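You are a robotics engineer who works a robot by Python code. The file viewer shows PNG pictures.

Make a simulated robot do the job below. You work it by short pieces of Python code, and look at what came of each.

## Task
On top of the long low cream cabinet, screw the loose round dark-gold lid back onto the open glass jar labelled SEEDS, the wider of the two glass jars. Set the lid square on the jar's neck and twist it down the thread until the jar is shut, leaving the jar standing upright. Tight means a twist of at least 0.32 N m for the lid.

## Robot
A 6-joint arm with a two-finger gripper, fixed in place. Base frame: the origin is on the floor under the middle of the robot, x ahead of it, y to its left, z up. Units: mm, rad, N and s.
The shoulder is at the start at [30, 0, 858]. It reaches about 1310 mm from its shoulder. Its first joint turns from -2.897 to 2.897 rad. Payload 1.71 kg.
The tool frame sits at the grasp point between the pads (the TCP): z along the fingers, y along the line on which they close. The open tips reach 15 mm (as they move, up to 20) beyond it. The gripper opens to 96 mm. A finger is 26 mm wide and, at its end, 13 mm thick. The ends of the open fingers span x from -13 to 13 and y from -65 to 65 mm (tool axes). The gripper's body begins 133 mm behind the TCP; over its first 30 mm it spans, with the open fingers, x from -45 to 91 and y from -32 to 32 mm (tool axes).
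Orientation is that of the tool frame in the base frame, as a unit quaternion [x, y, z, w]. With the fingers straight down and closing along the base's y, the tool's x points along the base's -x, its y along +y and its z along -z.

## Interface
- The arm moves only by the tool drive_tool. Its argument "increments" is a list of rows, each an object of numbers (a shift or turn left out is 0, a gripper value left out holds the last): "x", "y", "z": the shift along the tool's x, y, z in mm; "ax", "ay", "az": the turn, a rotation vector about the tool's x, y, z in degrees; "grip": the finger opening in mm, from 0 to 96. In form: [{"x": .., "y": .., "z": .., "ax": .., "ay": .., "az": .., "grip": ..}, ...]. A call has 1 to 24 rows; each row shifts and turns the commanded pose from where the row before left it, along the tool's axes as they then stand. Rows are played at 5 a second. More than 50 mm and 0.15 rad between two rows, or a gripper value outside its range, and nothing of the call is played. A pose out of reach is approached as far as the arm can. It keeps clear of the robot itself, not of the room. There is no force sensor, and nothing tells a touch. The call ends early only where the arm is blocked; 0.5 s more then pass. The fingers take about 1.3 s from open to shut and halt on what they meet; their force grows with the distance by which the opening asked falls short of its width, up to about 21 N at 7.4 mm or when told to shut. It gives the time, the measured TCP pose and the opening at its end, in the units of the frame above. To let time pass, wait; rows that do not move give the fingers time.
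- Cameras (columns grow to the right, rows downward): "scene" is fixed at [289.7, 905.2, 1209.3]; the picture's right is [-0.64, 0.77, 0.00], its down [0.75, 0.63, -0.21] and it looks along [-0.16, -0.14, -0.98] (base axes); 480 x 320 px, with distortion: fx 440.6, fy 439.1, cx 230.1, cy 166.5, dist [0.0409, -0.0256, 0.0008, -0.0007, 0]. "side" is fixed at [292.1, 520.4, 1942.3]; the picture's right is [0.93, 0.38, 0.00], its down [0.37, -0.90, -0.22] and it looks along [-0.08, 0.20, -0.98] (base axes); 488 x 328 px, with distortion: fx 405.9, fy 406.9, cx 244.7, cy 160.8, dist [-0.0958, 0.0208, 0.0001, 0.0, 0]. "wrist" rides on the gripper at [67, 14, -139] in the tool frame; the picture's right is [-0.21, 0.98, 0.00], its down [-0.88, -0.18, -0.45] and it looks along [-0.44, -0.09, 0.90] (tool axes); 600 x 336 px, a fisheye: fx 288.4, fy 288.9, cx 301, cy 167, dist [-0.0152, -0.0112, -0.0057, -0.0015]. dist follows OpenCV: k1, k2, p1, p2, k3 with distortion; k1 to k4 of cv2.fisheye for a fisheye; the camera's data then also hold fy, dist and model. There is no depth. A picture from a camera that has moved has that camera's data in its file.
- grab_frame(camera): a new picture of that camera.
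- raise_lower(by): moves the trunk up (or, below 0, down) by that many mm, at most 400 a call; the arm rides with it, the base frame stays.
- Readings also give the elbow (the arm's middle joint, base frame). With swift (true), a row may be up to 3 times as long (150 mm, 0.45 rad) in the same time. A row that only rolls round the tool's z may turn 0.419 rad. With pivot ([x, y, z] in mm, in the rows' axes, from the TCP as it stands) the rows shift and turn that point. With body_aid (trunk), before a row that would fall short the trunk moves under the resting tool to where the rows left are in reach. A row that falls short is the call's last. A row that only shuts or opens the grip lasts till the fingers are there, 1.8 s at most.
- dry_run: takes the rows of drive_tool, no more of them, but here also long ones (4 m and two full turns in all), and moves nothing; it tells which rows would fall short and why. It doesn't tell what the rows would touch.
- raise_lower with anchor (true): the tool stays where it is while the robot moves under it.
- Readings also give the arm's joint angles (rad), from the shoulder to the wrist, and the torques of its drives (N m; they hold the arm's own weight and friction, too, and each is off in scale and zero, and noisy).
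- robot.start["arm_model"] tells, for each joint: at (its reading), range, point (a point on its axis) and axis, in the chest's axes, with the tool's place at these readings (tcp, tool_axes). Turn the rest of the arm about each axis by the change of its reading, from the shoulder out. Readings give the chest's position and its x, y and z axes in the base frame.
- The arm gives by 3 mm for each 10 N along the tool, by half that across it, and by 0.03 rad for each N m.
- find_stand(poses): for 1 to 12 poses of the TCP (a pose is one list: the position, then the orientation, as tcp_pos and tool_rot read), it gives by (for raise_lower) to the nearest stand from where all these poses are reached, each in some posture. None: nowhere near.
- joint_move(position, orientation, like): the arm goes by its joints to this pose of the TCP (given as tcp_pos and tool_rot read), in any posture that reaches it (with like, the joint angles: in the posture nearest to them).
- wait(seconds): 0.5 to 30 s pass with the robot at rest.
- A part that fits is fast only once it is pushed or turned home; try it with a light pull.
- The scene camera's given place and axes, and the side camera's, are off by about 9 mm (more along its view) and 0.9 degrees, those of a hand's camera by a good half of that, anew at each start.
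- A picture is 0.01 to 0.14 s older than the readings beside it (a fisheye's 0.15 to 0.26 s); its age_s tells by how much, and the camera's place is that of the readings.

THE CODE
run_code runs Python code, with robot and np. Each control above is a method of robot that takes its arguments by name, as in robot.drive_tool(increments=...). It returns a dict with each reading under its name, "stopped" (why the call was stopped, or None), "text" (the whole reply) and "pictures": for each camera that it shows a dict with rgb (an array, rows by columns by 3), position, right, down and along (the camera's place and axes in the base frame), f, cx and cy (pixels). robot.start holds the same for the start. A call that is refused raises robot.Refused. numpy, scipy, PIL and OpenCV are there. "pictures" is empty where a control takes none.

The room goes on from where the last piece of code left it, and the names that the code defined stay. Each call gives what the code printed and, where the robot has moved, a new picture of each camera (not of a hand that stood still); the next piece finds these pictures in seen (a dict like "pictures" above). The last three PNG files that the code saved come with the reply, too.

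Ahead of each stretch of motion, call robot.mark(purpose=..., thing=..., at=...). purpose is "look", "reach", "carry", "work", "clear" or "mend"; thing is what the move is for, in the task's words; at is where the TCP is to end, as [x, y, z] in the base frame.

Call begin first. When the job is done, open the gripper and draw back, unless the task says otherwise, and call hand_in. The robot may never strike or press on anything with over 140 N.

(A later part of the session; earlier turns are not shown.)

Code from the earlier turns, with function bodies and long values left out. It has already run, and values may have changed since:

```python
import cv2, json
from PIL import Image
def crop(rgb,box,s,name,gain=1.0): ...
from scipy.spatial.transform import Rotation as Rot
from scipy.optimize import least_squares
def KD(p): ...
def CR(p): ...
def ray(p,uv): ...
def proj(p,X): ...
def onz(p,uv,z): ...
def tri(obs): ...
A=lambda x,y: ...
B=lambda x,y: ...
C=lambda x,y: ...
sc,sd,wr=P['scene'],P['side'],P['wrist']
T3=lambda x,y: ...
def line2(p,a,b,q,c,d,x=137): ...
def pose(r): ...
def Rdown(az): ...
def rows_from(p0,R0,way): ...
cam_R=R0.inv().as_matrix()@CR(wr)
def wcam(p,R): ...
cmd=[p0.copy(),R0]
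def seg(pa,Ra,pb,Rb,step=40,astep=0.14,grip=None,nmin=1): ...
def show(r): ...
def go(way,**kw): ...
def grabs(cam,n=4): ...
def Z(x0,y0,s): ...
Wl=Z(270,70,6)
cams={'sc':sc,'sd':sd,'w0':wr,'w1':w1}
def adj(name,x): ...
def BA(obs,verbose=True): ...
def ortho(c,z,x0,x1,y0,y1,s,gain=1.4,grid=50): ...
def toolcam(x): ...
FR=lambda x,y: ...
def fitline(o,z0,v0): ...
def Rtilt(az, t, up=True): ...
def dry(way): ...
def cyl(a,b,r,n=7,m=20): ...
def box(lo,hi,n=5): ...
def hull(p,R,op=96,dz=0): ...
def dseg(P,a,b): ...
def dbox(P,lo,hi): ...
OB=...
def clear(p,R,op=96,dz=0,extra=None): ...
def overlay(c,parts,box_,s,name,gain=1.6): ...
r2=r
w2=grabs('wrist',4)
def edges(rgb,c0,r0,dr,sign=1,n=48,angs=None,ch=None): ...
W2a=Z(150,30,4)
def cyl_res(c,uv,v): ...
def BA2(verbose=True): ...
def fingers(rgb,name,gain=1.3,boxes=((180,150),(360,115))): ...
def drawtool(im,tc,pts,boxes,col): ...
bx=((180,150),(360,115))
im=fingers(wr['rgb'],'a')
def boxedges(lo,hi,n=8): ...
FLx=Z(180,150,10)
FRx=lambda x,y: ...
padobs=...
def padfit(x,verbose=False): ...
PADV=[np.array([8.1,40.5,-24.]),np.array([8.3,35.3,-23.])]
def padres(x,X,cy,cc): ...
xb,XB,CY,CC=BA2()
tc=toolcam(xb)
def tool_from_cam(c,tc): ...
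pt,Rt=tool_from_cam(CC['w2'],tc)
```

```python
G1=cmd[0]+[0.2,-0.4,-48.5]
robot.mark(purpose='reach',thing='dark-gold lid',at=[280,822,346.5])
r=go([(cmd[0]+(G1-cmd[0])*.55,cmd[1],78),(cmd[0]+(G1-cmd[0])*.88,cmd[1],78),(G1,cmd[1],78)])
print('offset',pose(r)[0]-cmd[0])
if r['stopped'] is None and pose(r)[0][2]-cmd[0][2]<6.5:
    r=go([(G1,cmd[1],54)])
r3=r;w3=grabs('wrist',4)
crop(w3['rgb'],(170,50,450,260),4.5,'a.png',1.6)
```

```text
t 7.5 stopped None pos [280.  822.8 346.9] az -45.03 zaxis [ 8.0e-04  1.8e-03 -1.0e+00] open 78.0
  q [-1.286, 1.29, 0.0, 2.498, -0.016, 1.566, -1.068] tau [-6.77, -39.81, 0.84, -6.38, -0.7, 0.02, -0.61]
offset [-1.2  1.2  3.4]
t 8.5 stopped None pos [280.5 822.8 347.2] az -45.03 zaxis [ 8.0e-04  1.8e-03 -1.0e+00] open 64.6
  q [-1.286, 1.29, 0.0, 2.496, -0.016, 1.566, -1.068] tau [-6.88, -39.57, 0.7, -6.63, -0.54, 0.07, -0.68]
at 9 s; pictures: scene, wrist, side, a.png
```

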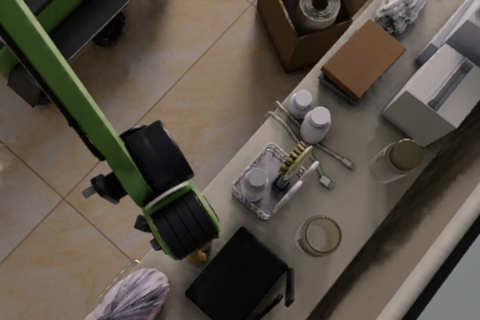

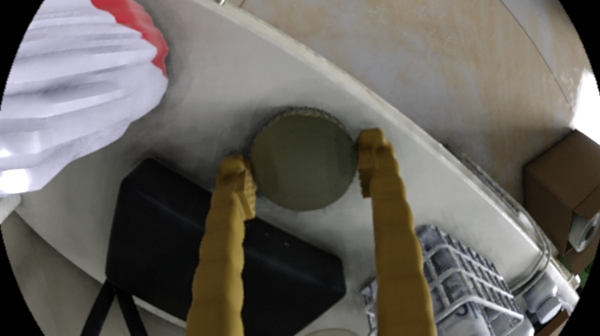

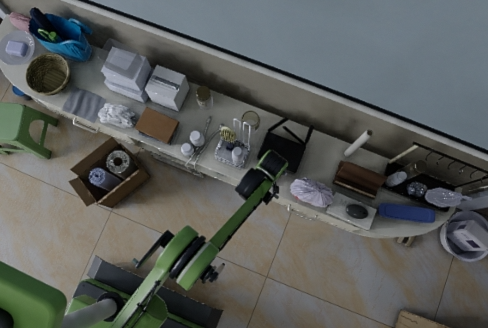

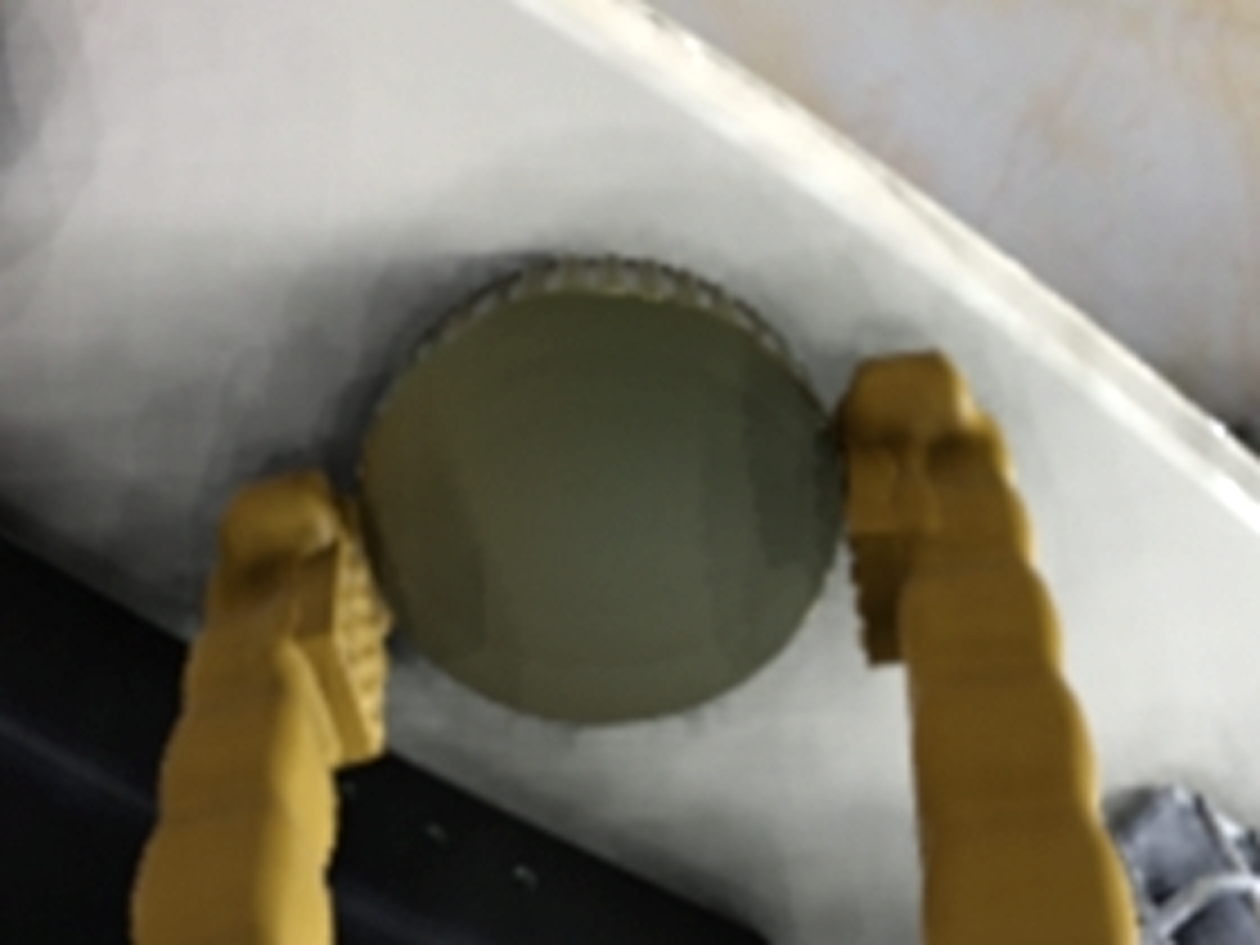

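```python
cams['w3']=w3
def drawfit(c,e,name,pts=None,gain=1.6,m=1.35,size=1000):
    c0=e.mean(0).round().astype(int);h=int(max(np.ptp(e[:,0]),np.ptp(e[:,1]))/2*m);s=size/(2*h)
    pad=cv2.copyMakeBorder(c['rgb'],200,200,200,200,0)
    im=cv2.resize(pad[200+c0[1]-h:200+c0[1]+h,200+c0[0]-h:200+c0[0]+h],(size,size),interpolation=cv2.INTER_CUBIC);im=np.clip(im*float(gain),0,255).astype(np.uint8)
    for u,v in e: cv2.circle(im,(int((u-c0[0]+h+.5)*s),int((v-c0[1]+h+.5)*s)),2,(255,0,0),-1)
    if pts is not None:
        for u,v in pts: cv2.circle(im,(int((u-c0[0]+h+.5)*s),int((v-c0[1]+h+.5)*s)),1,(0,255,255),-1)
    Image.fromarray(im).save(name)
def circ(c,r,n=120,R=None):
    th=np.linspace(0,2*np.pi,n,endpoint=False);P=np.c_[r*np.cos(th),r*np.sin(th),np.zeros(n)]
    return np.array(c)+(P if R is None else R.apply(P))
e3=edges(w3['rgb'],(303.5,159),53,4.5,n=48)
k3=list(range(2,20))+list(range(33,45))
tcw=dict(tc);tcw['rgb']=w3['rgb']
def cyl_res_tool(c,uv,v):   # v: x,y,ztop,r,h in tool frame (z down)
    d=ray(c,uv);o=c['position'];zs=np.linspace(v[2]+1,v[2]+v[4],25)
    t=(zs[None]-o[2])/d[:,2:3];xy=o[:2]+t[...,None]*d[:,None,:2]
    return (np.linalg.norm(xy-np.array(v[:2]),axis=2).min(1)-v[3])/np.linalg.norm(np.array(v[:3])-o)*c['f']
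s=least_squares(lambda v:cyl_res_tool(tcw,e3[k3],[v[0],v[1],v[2],32,v[3]]),[0,0,6,13],loss='soft_l1',f_scale=.4);print(s.x.round(2),s.fun.round(1))
v=s.x;drawfit(tcw,e3,'a.png',proj(tcw,np.r_[circ([v[0],v[1],v[2]+1],32),circ([v[0],v[1],v[2]+v[3]],32)]))
OB['jarN']=lambda P:np.maximum(np.hypot(P[:,0]-312,P[:,1]-828)-35,P[:,2]-426)
OB['bottle']=lambda P:np.minimum(dseg(P,[139,848,330],[139,848,428])-29,np.maximum(np.hypot(P[:,0]-139,P[:,1]-848)-19,P[:,2]-481))
for az in (290,300,315,330,345,360,375): print(az,clear([219,808,347],Rdown(az),78,-25))
```

```text
[-0.73 -0.54  8.92 15.38] [-0.3 -0.4 -0.8 -0.2  0.1  0.2  0.   0.3  0.  -0.2  0.7  0.1  0.4 -0.1
 -0.3  0.1 -0.1 -0.3 -0.3  2.5  0.6 -0.3 -0.3 -0.2 -0.2  0.2  0.1  0.1
  0.   0.8]
290 (np.float64(126.3), [(3.2, 'jarN', 'fing'), (7.7, 'basket', 'fing'), (16.6, 'bottle', 'body')])
300 (np.float64(126.3), [(3.1, 'jarN', 'fing'), (14.5, 'basket', 'fing'), (14.7, 'bottle', 'body')])
315 (np.float64(126.3), [(6.1, 'bottle', 'body'), (10.4, 'jarN', 'fing'), (23.2, 'router', 'fing')])
330 (np.float64(126.3), [(8.5, 'bottle', 'body'), (17.0, 'router', 'fing'), (23.1, 'jarN', 'fing')])
345 (np.float64(126.3), [(6.6, 'bottle', 'body'), (14.5, 'router', 'fing'), (36.7, 'jarN', 'fing')])
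360 (np.float64(126.3), [(9.4, 'bottle', 'body'), (16.0, 'router', 'fing'), (35.0, 'basket', 'fing')])
375 (np.float64(126.3), [(14.5, 'router', 'fing'), (16.0, 'bottle', 'body'), (20.9, 'basket', 'fing')])
at 9 s; pictures: a.png
```

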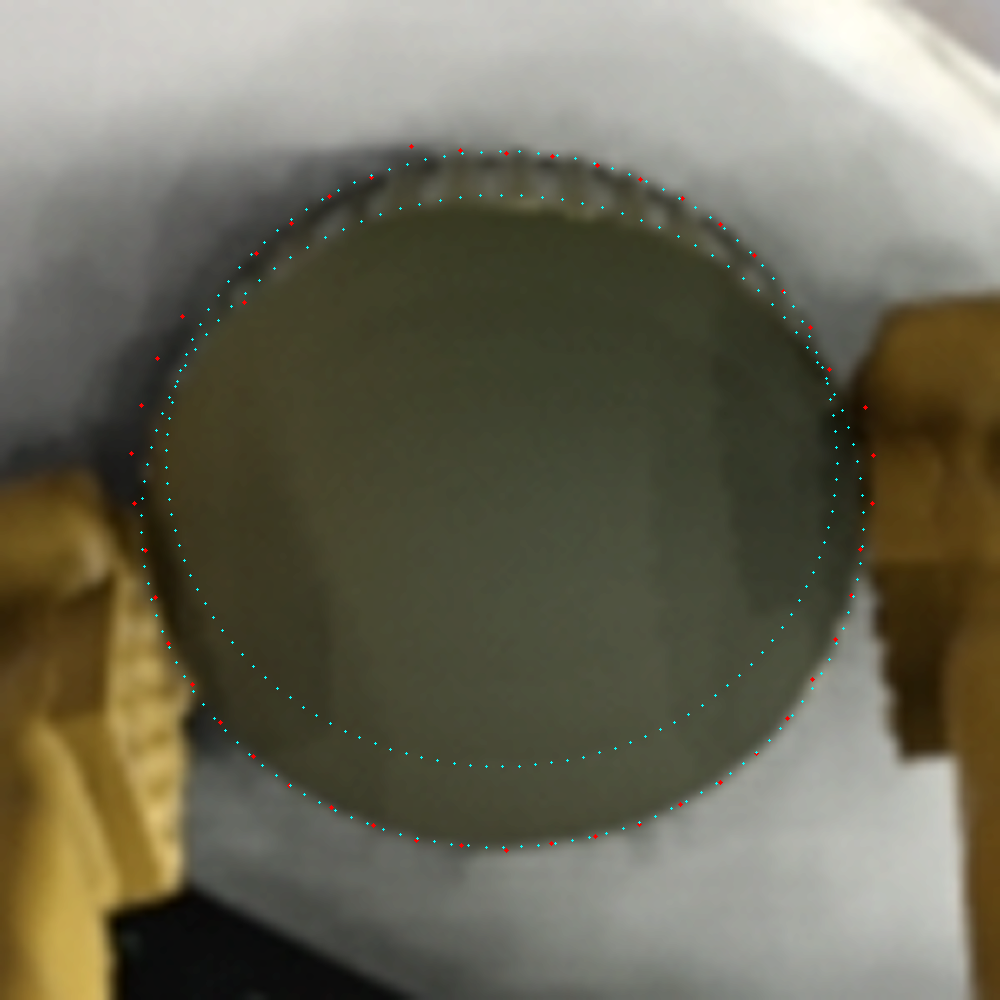

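```python
OFF=np.array([-0.8,0.6,3.3])   # measured minus commanded
a=cmd[0].copy(); L2=np.array([221.5,808,a[2]-0.7])
robot.mark(purpose='carry',thing='dark-gold lid',at=(L2+OFF).round(0).tolist())
way=[(a+(L2-a)*s+[0,0,h],Rdown(az),None) for s,h,az in [(0,8,315),(.2,15,318),(.55,17,323),(.88,14,328),(1,6,330),(1,0,330)]]
r=go(way); print('offset',pose(r)[0]-cmd[0])
w4=grabs('wrist',3); r4=r
crop(w4['rgb'],(170,50,450,260),4.5,'a.png',1.6)
```

```text
t 10.0 stopped None pos [219.7 808.1 347.1] az -30.27 zaxis [-4.4e-03 -9.0e-04 -1.0e+00] open 64.6
  q [-1.349, 1.257, 0.0, 2.559, -0.01, 1.567, -1.265] tau [-8.33, -36.55, 0.64, -5.0, -0.25, 0.38, -0.63]
offset [-1.8  0.1  4.3]
at 10 s; pictures: scene, wrist, side, a.png
```

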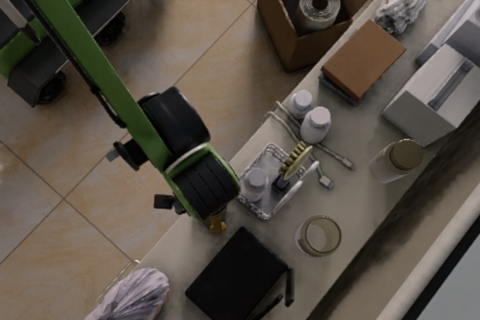

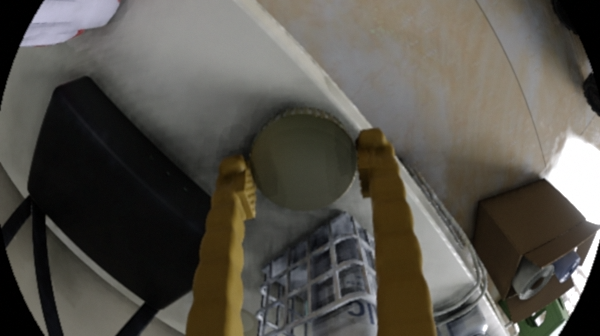

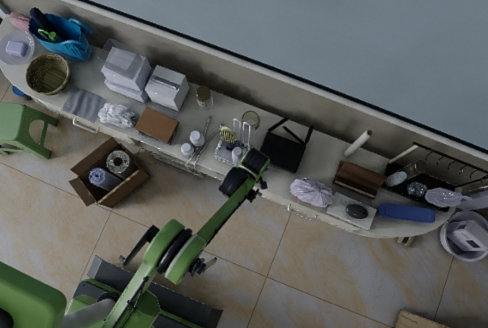

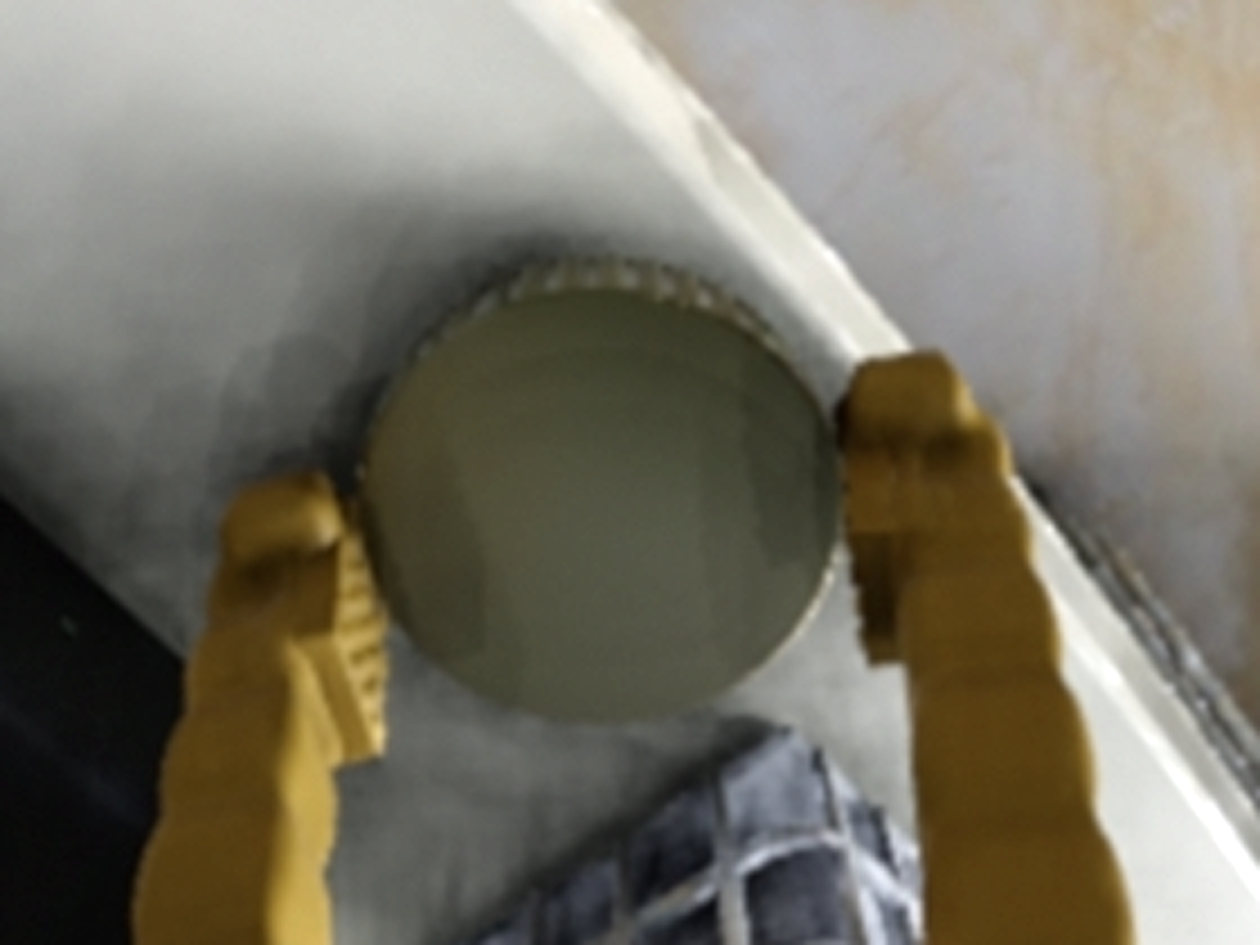

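```python
OB.pop('jarN',None)
OB['lid']=lambda P:np.maximum(np.hypot(P[:,0]-220,P[:,1]-808)-32,P[:,2]-340)
OB['basket']=lambda P:dbox(P,[40,812,320],[171,916,396])
JAR=np.array([133.4,998.6])
for gz in (398,403):
  for t in (32,35,38):
    for az in (-27,-30,-33,-36):
        m,o=clear([*JAR,gz],Rtilt(az,t,False),96,-25); print(gz,t,az,m,o)
```

```text
398 32 -27 1.9 [(18.0, 'ant1', 'body'), (19.4, 'wall', 'fing'), (19.8, 'basket', 'fing')]
398 32 -30 8.7 [(14.4, 'hooks', 'j6'), (15.6, 'hooks', 'body'), (20.1, 'wall', 'fing')]
398 32 -33 15.3 [(10.1, 'hooks', 'j6'), (11.1, 'hooks', 'body'), (21.0, 'wall', 'fing')]
398 32 -36 21.8 [(6.3, 'hooks', 'j6'), (6.7, 'hooks', 'body'), (20.9, 'hooks', 'fing')]
398 35 -27 -1.0 [(15.0, 'ant1', 'body'), (19.2, 'wall', 'fing'), (19.9, 'basket', 'fing')]
398 35 -30 6.3 [(17.6, 'hooks', 'body'), (19.9, 'ant1', 'body'), (19.9, 'wall', 'fing')]
398 35 -33 13.5 [(13.7, 'hooks', 'body'), (19.0, 'hooks', 'j6'), (20.8, 'hooks', 'fing')]
398 35 -36 20.6 [(10.0, 'hooks', 'body'), (14.3, 'hooks', 'j6'), (18.7, 'hooks', 'fing')]
398 38 -27 -4.9 [(13.8, 'ant1', 'body'), (19.1, 'wall', 'fing'), (20.1, 'basket', 'fing')]
398 38 -30 3.0 [(17.8, 'ant1', 'body'), (19.8, 'hooks', 'body'), (19.8, 'wall', 'fing')]
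398 38 -33 10.7 [(15.2, 'hooks', 'body'), (19.1, 'hooks', 'fing'), (20.6, 'wall', 'fing')]
398 38 -36 18.3 [(10.6, 'hooks', 'body'), (17.1, 'hooks', 'fing'), (21.6, 'wall', 'fing')]
403 32 -27 5.6 [(19.2, 'ant1', 'body'), (19.4, 'wall', 'fing'), (19.9, 'hooks', 'j6')]
403 32 -30 12.3 [(14.4, 'hooks', 'j6'), (15.6, 'hooks', 'body'), (20.1, 'wall', 'fing')]
403 32 -33 19.0 [(10.1, 'hooks', 'j6'), (11.1, 'hooks', 'body'), (21.0, 'wall', 'fing')]
403 32 -36 25.5 [(6.3, 'hooks', 'j6'), (6.7, 'hooks', 'body'), (20.9, 'hooks', 'fing')]
403 35 -27 2.8 [(16.0, 'ant1', 'body'), (19.2, 'wall', 'fing'), (20.0, 'basket', 'fing')]
403 35 -30 10.1 [(17.6, 'hooks', 'body'), (19.9, 'wall', 'fing'), (20.8, 'ant1', 'body')]
403 35 -33 17.3 [(13.7, 'hooks', 'body'), (19.0, 'hooks', 'j6'), (20.8, 'hooks', 'fing')]
403 35 -36 24.4 [(10.0, 'hooks', 'body'), (14.3, 'hooks', 'j6'), (18.7, 'hooks', 'fing')]
403 38 -27 -0.9 [(14.7, 'ant1', 'body'), (19.1, 'wall', 'fing'), (20.1, 'basket', 'fing')]
403 38 -30 7.0 [(18.8, 'ant1', 'body'), (19.8, 'hooks', 'body'), (19.8, 'wall', 'fing')]
403 38 -33 14.7 [(15.2, 'hooks', 'body'), (19.1, 'hooks', 'fing'), (20.6, 'wall', 'fing')]
403 38 -36 22.3 [(10.6, 'hooks', 'body'), (17.1, 'hooks', 'fing'), (21.6, 'wall', 'fing')]
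at 10 s; pictures: none, as the robot has not moved
```

```python
from scipy.interpolate import PchipInterpolator
OB['jar']=lambda P:np.maximum(np.hypot(P[:,0]-JAR[0],P[:,1]-JAR[1])-35,P[:,2]-425)
def spline(K,n=None,step=32):
    K=np.array(K,float);d=np.r_[0,np.cumsum(np.linalg.norm(np.diff(K[:,:3],axis=0),axis=1)+3*np.abs(np.diff(K[:,3:5],axis=0)).max(1))]
    f=PchipInterpolator(d,K); n=n or int(np.ceil(d[-1]/step)); return f(np.linspace(0,d[-1],n+1))[1:]
# x,y,z,az,tilt,opening  (true positions)
K=[[220.5,808.5,347,-30,0,78],[226,812,385,-30,2,78],[246,858,448,-31,20,45],[232,925,478,-31,34,30],[196,961,476,-31,35,30],[170,977,466,-31,35,40]]
for k in spline(K,16):
    print(k.round(0),clear(k[:3],Rtilt(k[3],k[4],False),k[5],-25))
print()
for s in np.linspace(0,1,7):
    p=np.array([170,977,466.])*(1-s)+s*np.array([*JAR,402])
    print(p.round(),clear(p,Rtilt(-31,35,False),96,-25),clear(p,Rtilt(-31,35,False),70,-25)[1][0])
```

```text
[223. 810. 369. -30.   1.  78.] (np.float64(141.2), [(11.9, 'lid', 'fing'), (15.1, 'router', 'fing'), (28.9, 'bottle', 'body')])
[226. 812. 387. -30.   2.  78.] (np.float64(151.5), [(13.9, 'router', 'fing'), (29.5, 'lid', 'fing'), (36.5, 'basket', 'fing')])
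[230. 817. 401. -30.   4.  75.] (np.float64(157.0), [(22.9, 'router', 'fing'), (35.1, 'basket', 'fing'), (43.2, 'lid', 'fing')])
[235. 824. 414. -30.   7.  69.] (np.float64(159.0), [(34.5, 'router', 'fing'), (34.8, 'basket', 'fing'), (51.5, 'bottle', 'fing')])
[240. 833. 425. -31.  11.  62.] (np.float64(157.9), [(36.1, 'basket', 'fing'), (43.3, 'router', 'fing'), (49.6, 'bottle', 'fing')])
[243. 842. 435. -31.  15.  54.] (np.float64(154.4), [(43.8, 'basket', 'fing'), (46.8, 'bottle', 'fing'), (51.4, 'router', 'fing')])
[246. 853. 444. -31.  18.  47.] (np.float64(149.4), [(44.7, 'bottle', 'fing'), (52.7, 'basket', 'fing'), (59.7, 'router', 'fing')])
[246. 863. 452. -31.  22.  43.] (np.float64(143.7), [(43.9, 'bottle', 'fing'), (59.7, 'basket', 'fing'), (66.1, 'bag', 'body')])
[245. 876. 460. -31.  25.  39.] (np.float64(136.3), [(45.3, 'bottle', 'fing'), (63.7, 'hooks', 'fing'), (65.8, 'bag', 'body')])
[242. 889. 468. -31.  29.  35.] (np.float64(127.2), [(49.6, 'bottle', 'fing'), (54.1, 'hooks', 'fing'), (65.0, 'bag', 'body')])
[239. 904. 474. -31.  32.  32.] (np.float64(116.5), [(42.8, 'hooks', 'fing'), (54.2, 'ant1', 'fing'), (56.1, 'bottle', 'fing')])
[234. 919. 478. -31.  34.  30.] (np.float64(104.7), [(34.3, 'hooks', 'fing'), (40.7, 'ant1', 'fing'), (48.3, 'ant2', 'fing')])
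[226. 935. 478. -31.  34.  30.] (np.float64(92.7), [(26.2, 'hooks', 'fing'), (28.7, 'ant1', 'fing'), (39.0, 'ant2', 'fing')])
[208. 951. 477. -31.  35.  30.] (np.float64(82.2), [(21.1, 'ant1', 'fing'), (21.1, 'hooks', 'fing'), (36.2, 'ant2', 'fing')])
[190. 966. 475. -31.  35.  31.] (np.float64(73.4), [(22.7, 'ant1', 'fing'), (23.1, 'hooks', 'fing'), (33.3, 'jar', 'fing')])
[170. 977. 466. -31.  35.  40.] (np.float64(63.7), [(19.6, 'jar', 'fing'), (22.0, 'hooks', 'fing'), (25.6, 'hooks', 'body')])

[170. 977. 466.] (np.float64(63.7), [(0.7, 'hooks', 'fing'), (16.7, 'ant1', 'fing'), (25.6, 'hooks', 'body')]) (10.7, 'hooks', 'fing')
[164. 981. 455.] (np.float64(56.2), [(4.3, 'hooks', 'fing'), (19.0, 'ant1', 'fing'), (21.0, 'jar', 'fing')]) (13.1, 'hooks', 'fing')
[158. 984. 445.] (np.float64(48.2), [(7.9, 'hooks', 'fing'), (15.4, 'jar', 'fing'), (21.3, 'ant1', 'fing')]) (6.2, 'jar', 'fing')
[152. 988. 434.] (np.float64(39.8), [(11.5, 'hooks', 'fing'), (14.8, 'jar', 'fing'), (22.8, 'basket', 'fing')]) (2.5, 'jar', 'fing')
[146. 991. 423.] (np.float64(30.9), [(14.2, 'jar', 'fing'), (15.1, 'hooks', 'fing'), (20.1, 'basket', 'fing')]) (1.9, 'jar', 'fing')
[140. 995. 413.] (np.float64(21.6), [(11.2, 'jar', 'fing'), (18.4, 'hooks', 'body'), (18.6, 'hooks', 'fing')]) (1.3, 'jar', 'fing')
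[133. 999. 402.] (np.float64(11.8), [(7.9, 'jar', 'fing'), (16.3, 'hooks', 'body'), (20.2, 'wall', 'fing')]) (-0.9, 'jar', 'fing')
at 10 s; pictures: none, as the robot has not moved
```

```python
for p,op in (([160,985,466],60),([150,991,462],80),([143,995,456],96),([138,997,440],96),([134,998.6,420],96)):
    print(p,op,clear(p,Rtilt(-31,35,False),op,-25))
def way_from(ks): return [(k[:3]-OFF,Rtilt(k[3],k[4],False),k[5]) for k in ks]
K1=[[220.5,808.5,347,-30,0,78],[225,811,385,-30,1,78],[245,856,446,-31,19,50],[234,920,478,-31,35,32]]
ks=spline(K1,9); print(ks.round(0))
way=way_from(ks)
print(dry(way))
robot.mark(purpose='clear',thing='dark-gold lid',at=[220,808,347])
r=go([(cmd[0],cmd[1],78)])
robot.mark(purpose='reach',thing='SEEDS jar',at=[234,920,478])
r=go(way); print('offset',pose(r)[0]-cmd[0])
r5=r;w5=grabs('wrist',4)
crop(w5['rgb'],(100,0,500,336),3,'a.png',1.4)
```

```text
[160, 985, 466] 60 (np.float64(58.8), [(19.6, 'jar', 'fing'), (19.8, 'hooks', 'fing'), (25.0, 'hooks', 'body')])
[150, 991, 462] 80 (np.float64(53.5), [(15.6, 'jar', 'fing'), (18.6, 'hooks', 'fing'), (24.9, 'hooks', 'body')])
[143, 995, 456] 96 (np.float64(48.1), [(14.4, 'jar', 'fing'), (18.7, 'hooks', 'fing'), (21.5, 'hooks', 'body')])
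[138, 997, 440] 96 (np.float64(38.1), [(14.0, 'jar', 'fing'), (18.3, 'hooks', 'body'), (20.5, 'hooks', 'fing')])
[134, 998.6, 420] 96 (np.float64(24.6), [(11.2, 'jar', 'fing'), (16.7, 'hooks', 'body'), (20.2, 'wall', 'fing')])
[[224. 810. 379. -30.   1.  78.]
 [229. 815. 400. -30.   3.  76.]
 [235. 825. 416. -30.   7.  69.]
 [241. 838. 430. -31.  12.  60.]
 [245. 852. 442. -31.  18.  52.]
 [245. 866. 453. -31.  22.  46.]
 [243. 882. 463. -31.  26.  41.]
 [240. 900. 471. -31.  31.  36.]
 [234. 920. 478. -31.  35.  32.]]
every row is in reach
t 10.8 stopped None pos [219.  808.8 346.2] az -30.27 zaxis [ 0.001   0.0039 -1.    ] open 77.9
  q [-1.351, 1.258, 0.0, 2.564, -0.014, 1.562, -1.264] tau [-6.94, -38.4, 0.32, -5.68, -0.63, -0.06, -0.61]
t 13.2 stopped None pos [232.8 920.3 480. ] az -31.01 zaxis [-0.4878  0.2917 -0.8228] open 31.6
  q [-1.213, 1.213, 0.0, 2.325, 0.585, 1.463, -1.422] tau [-6.16, -41.3, 0.26, -8.48, 0.24, -0.16, -0.75]
offset [-2.   0.9  5.3]
at 13 s; pictures: scene, wrist, side, a.png
```

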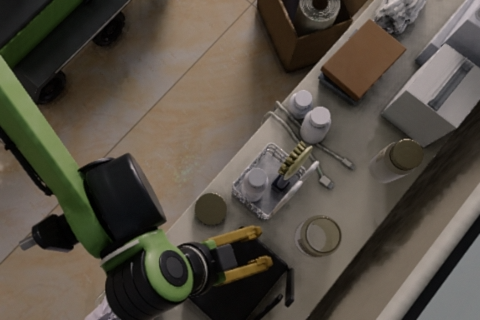

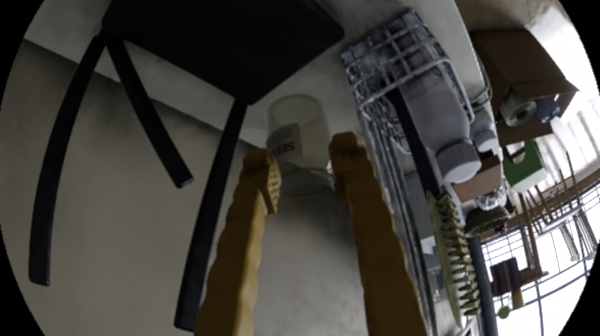

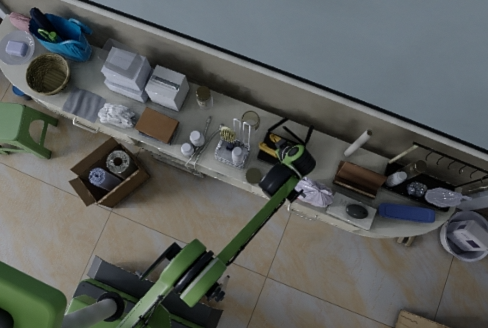

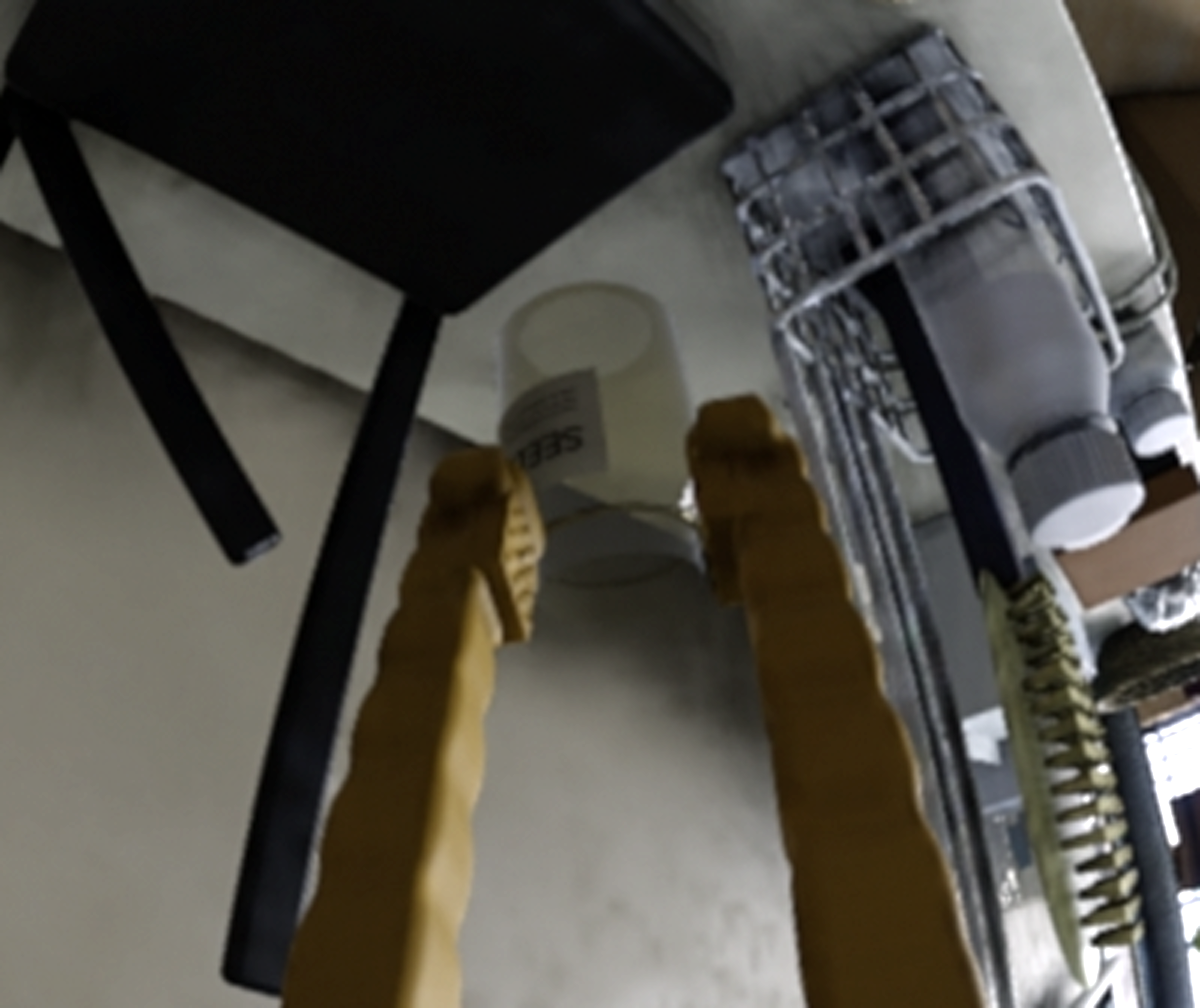

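```python
cams['w5']=w5
c5=adj('w5',xb[:18])
ln=lambda a,b,n=25:np.linspace(a,b,n)
parts={'rodA':ln([163,909,390],[163,912,640]),'ant':np.r_[ln([212,1002,360],[266,1007,552]),ln([365,1000,360],[265,1003,461])],
 'jar':np.r_[circ([*JAR,324],34,40),circ([*JAR,423.7],31,40),circ([*JAR,409],34,40)],'pts':np.array([XB['rc1'],XB['rc3'],XB['bot'],XB['bot3']])}
overlay(c5,parts,(100,0,500,336),3,'a.png')
overlay(c5,{'jar':parts['jar']},(250,80,350,210),9,'b.png',2.2)
c=dict(CC['sc']);c['rgb']=seen['scene']['rgb'];overlay(c,hull(*pose(r5),32)[0],(60,140,320,320),5,'c.png')
```

```text
at 13 s; pictures: a.png, b.png, c.png
```

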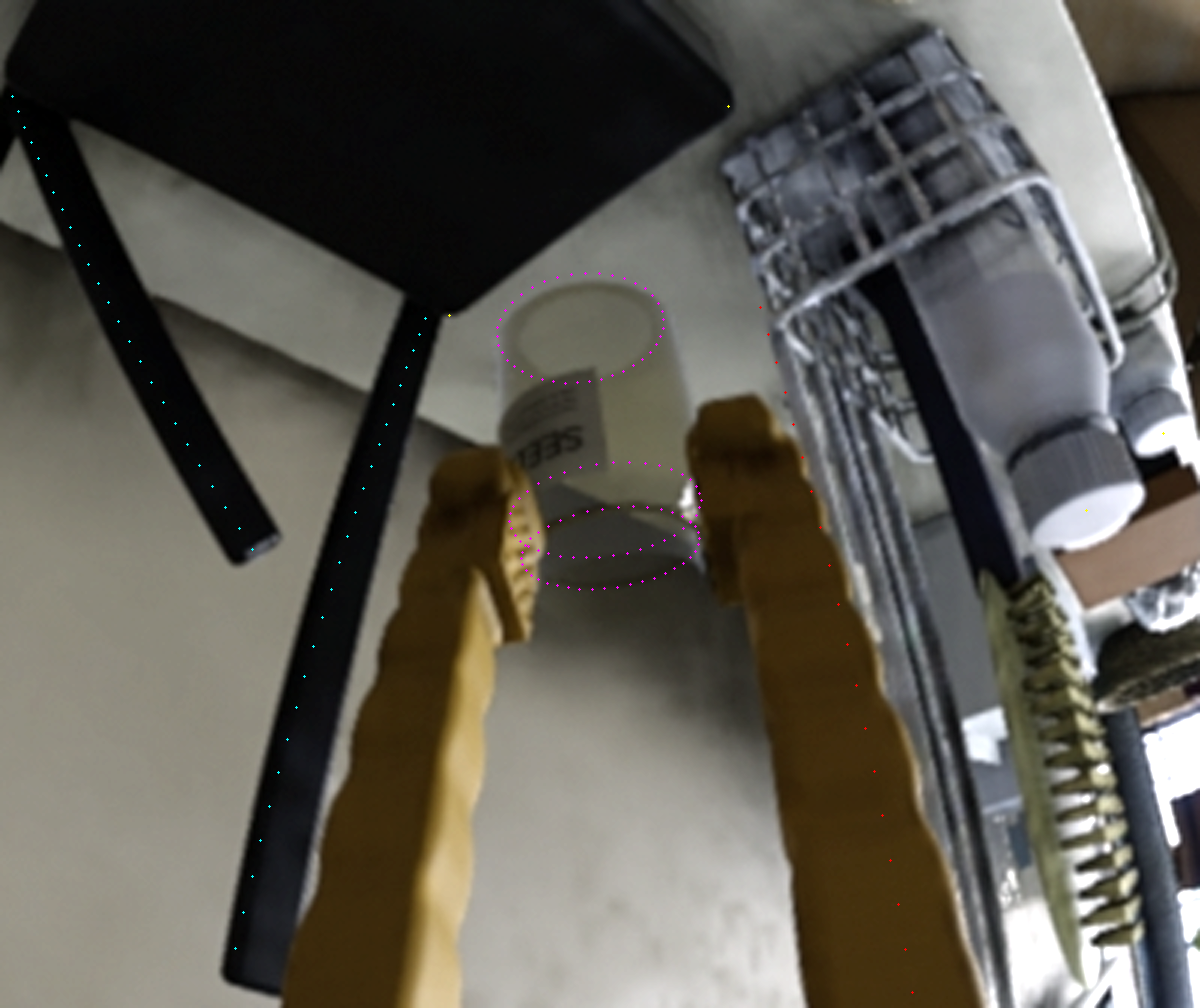

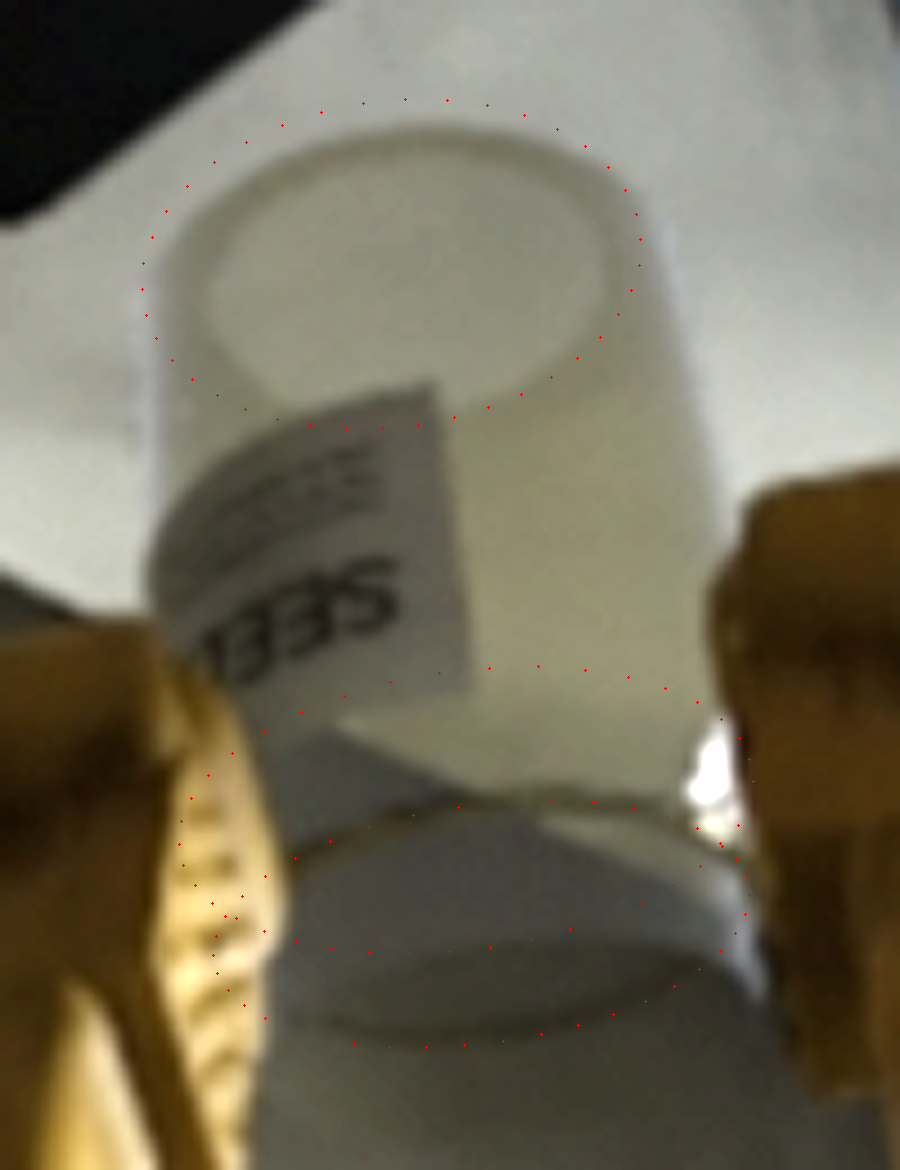

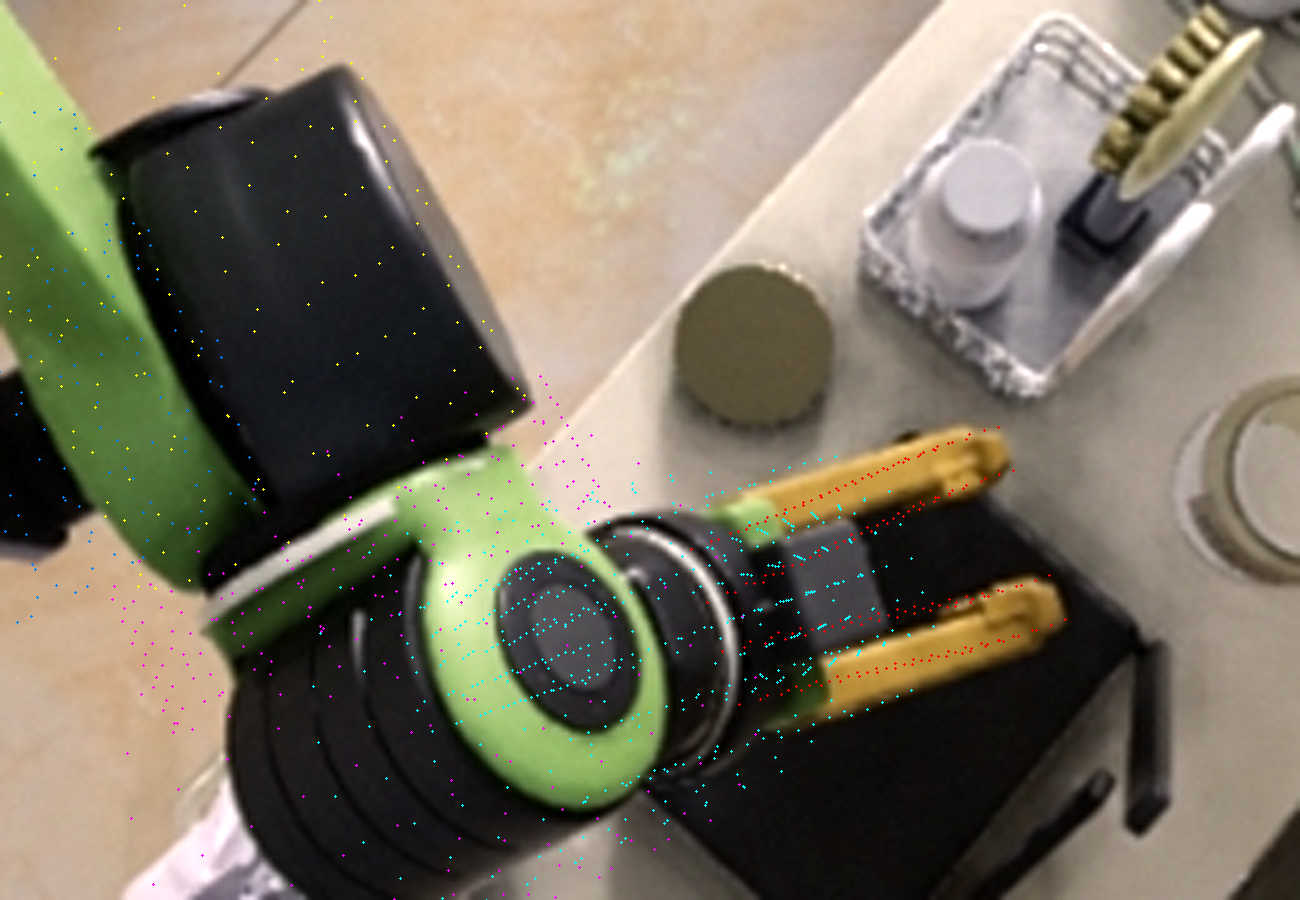

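```python
OFF=np.array([-1.3,0.7,4.0])
RJ=Rtilt(-31,35,False)
pts_=[([224,937,478],32),([207,952,477],32),([189,966,474],32),([172,977,469],36),([158,986,464],55),([148,992,459],78),([143,995,455],96)]
for p,op in pts_: print(p,clear(p,RJ,min(96,op+15),-25))
robot.mark(purpose='reach',thing='SEEDS jar',at=[143,995,455])
r=go([(np.array(p)-OFF,RJ,op) for p,op in pts_]); print('offset',pose(r)[0]-cmd[0])
r6=r;w6=grabs('wrist',4);cams['w6']=w6
c6=adj('w6',xb[:18])
parts['jar']=np.r_[circ([*JAR,327],34.5,60),circ([*JAR,423.3],31,60),circ([*JAR,409],34.5,60)]
overlay(c6,{'jar':parts['jar']},(220,20,400,220),6,'a.png',1.8)
```

```text
[224, 937, 478] (np.float64(90.9), [(19.3, 'ant1', 'fing'), (19.7, 'hooks', 'fing'), (29.4, 'ant2', 'fing')])
[207, 952, 477] (np.float64(82.0), [(12.4, 'hooks', 'fing'), (12.7, 'ant1', 'fing'), (29.0, 'ant2', 'fing')])
[189, 966, 474] (np.float64(72.8), [(15.1, 'hooks', 'fing'), (16.1, 'ant1', 'fing'), (34.9, 'jar', 'fing')])
[172, 977, 469] (np.float64(64.7), [(18.1, 'hooks', 'fing'), (22.6, 'jar', 'fing'), (26.3, 'ant1', 'fing')])
[158, 986, 464] (np.float64(57.3), [(17.4, 'hooks', 'fing'), (17.6, 'jar', 'fing'), (24.7, 'hooks', 'body')])
[148, 992, 459] (np.float64(51.4), [(14.6, 'jar', 'fing'), (16.6, 'hooks', 'fing'), (24.8, 'hooks', 'body')])
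[143, 995, 455] (np.float64(47.5), [(14.4, 'jar', 'fing'), (18.7, 'hooks', 'fing'), (21.5, 'hooks', 'body')])
t 15.1 stopped None pos [143.5 994.3 456.2] az -31.02 zaxis [-0.4906  0.2946 -0.8201] open 95.9
  q [-1.328, 1.333, 0.0, 2.238, 0.574, 1.398, -1.326] tau [-6.64, -43.2, 0.26, -9.52, 0.19, -0.22, -0.75]
offset [-0.8  0.   5.2]
at 15 s; pictures: scene, wrist, side, a.png
```

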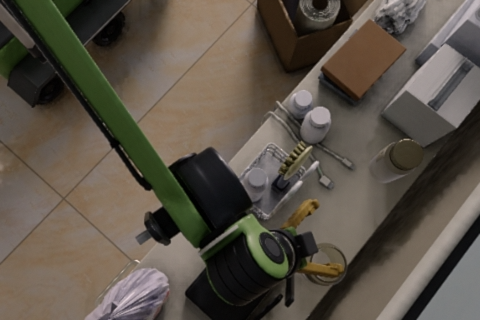

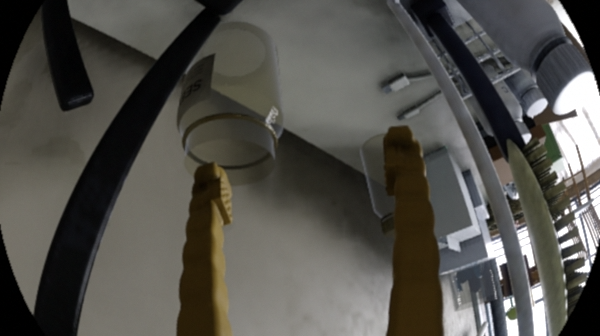

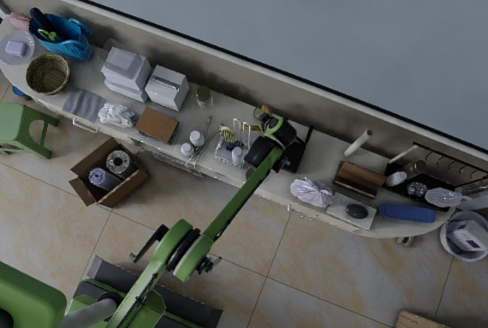

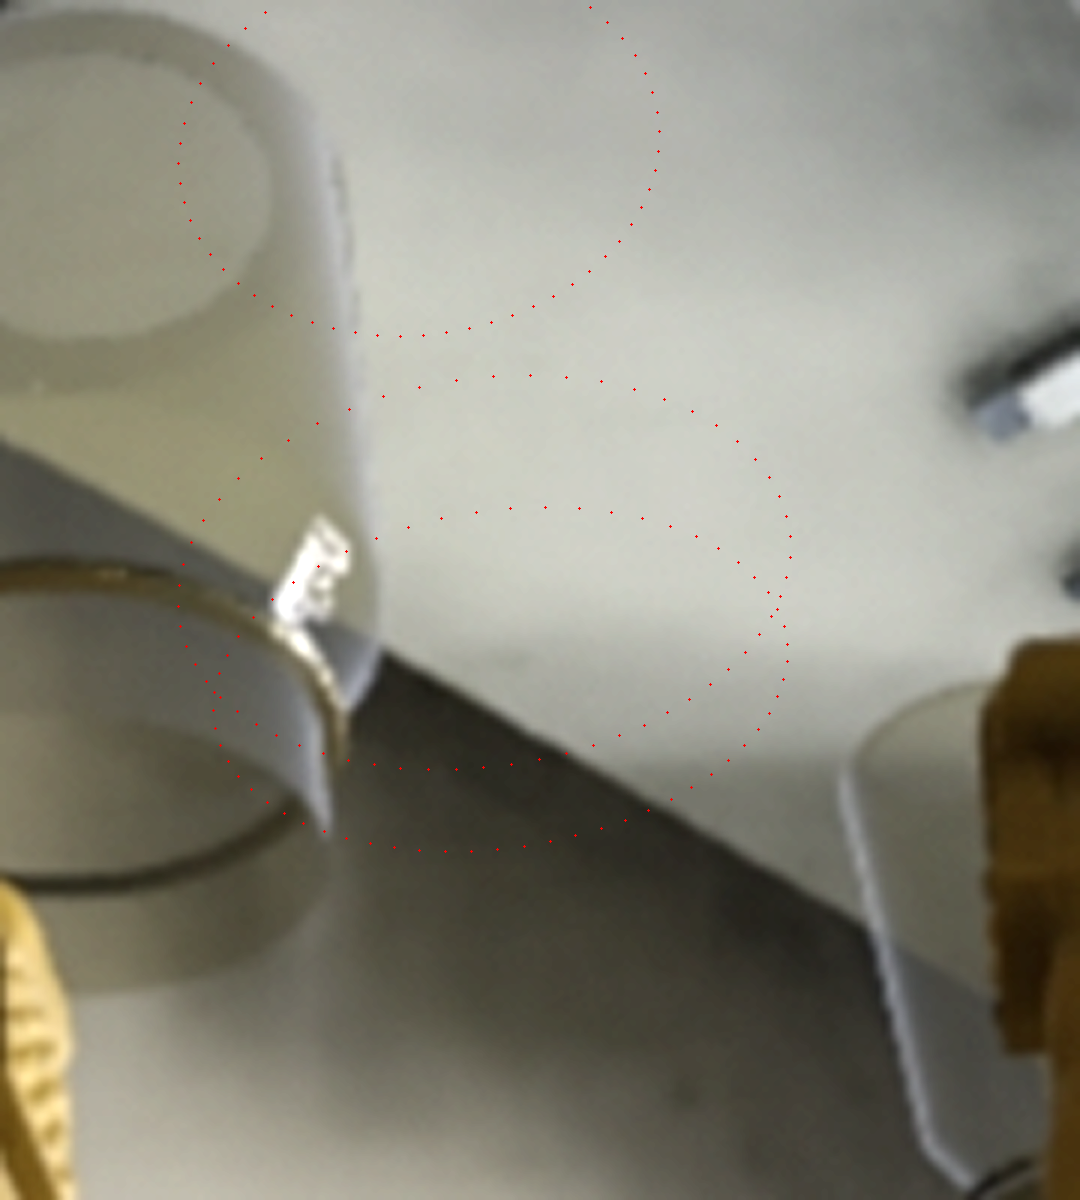

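```python
P6={k:grabs(k,6) for k in ('wrist','scene','side')}
crop(P6['wrist']['rgb'],(150,0,320,240),5,'a.png',2.2)
crop(P6['scene']['rgb'],(270,190,380,310),9,'b.png',1.8)
crop(P6['side']['rgb'],(225,85,305,165),12,'c.png',1.6)
```

```text
at 15 s; pictures: a.png, b.png, c.png
```

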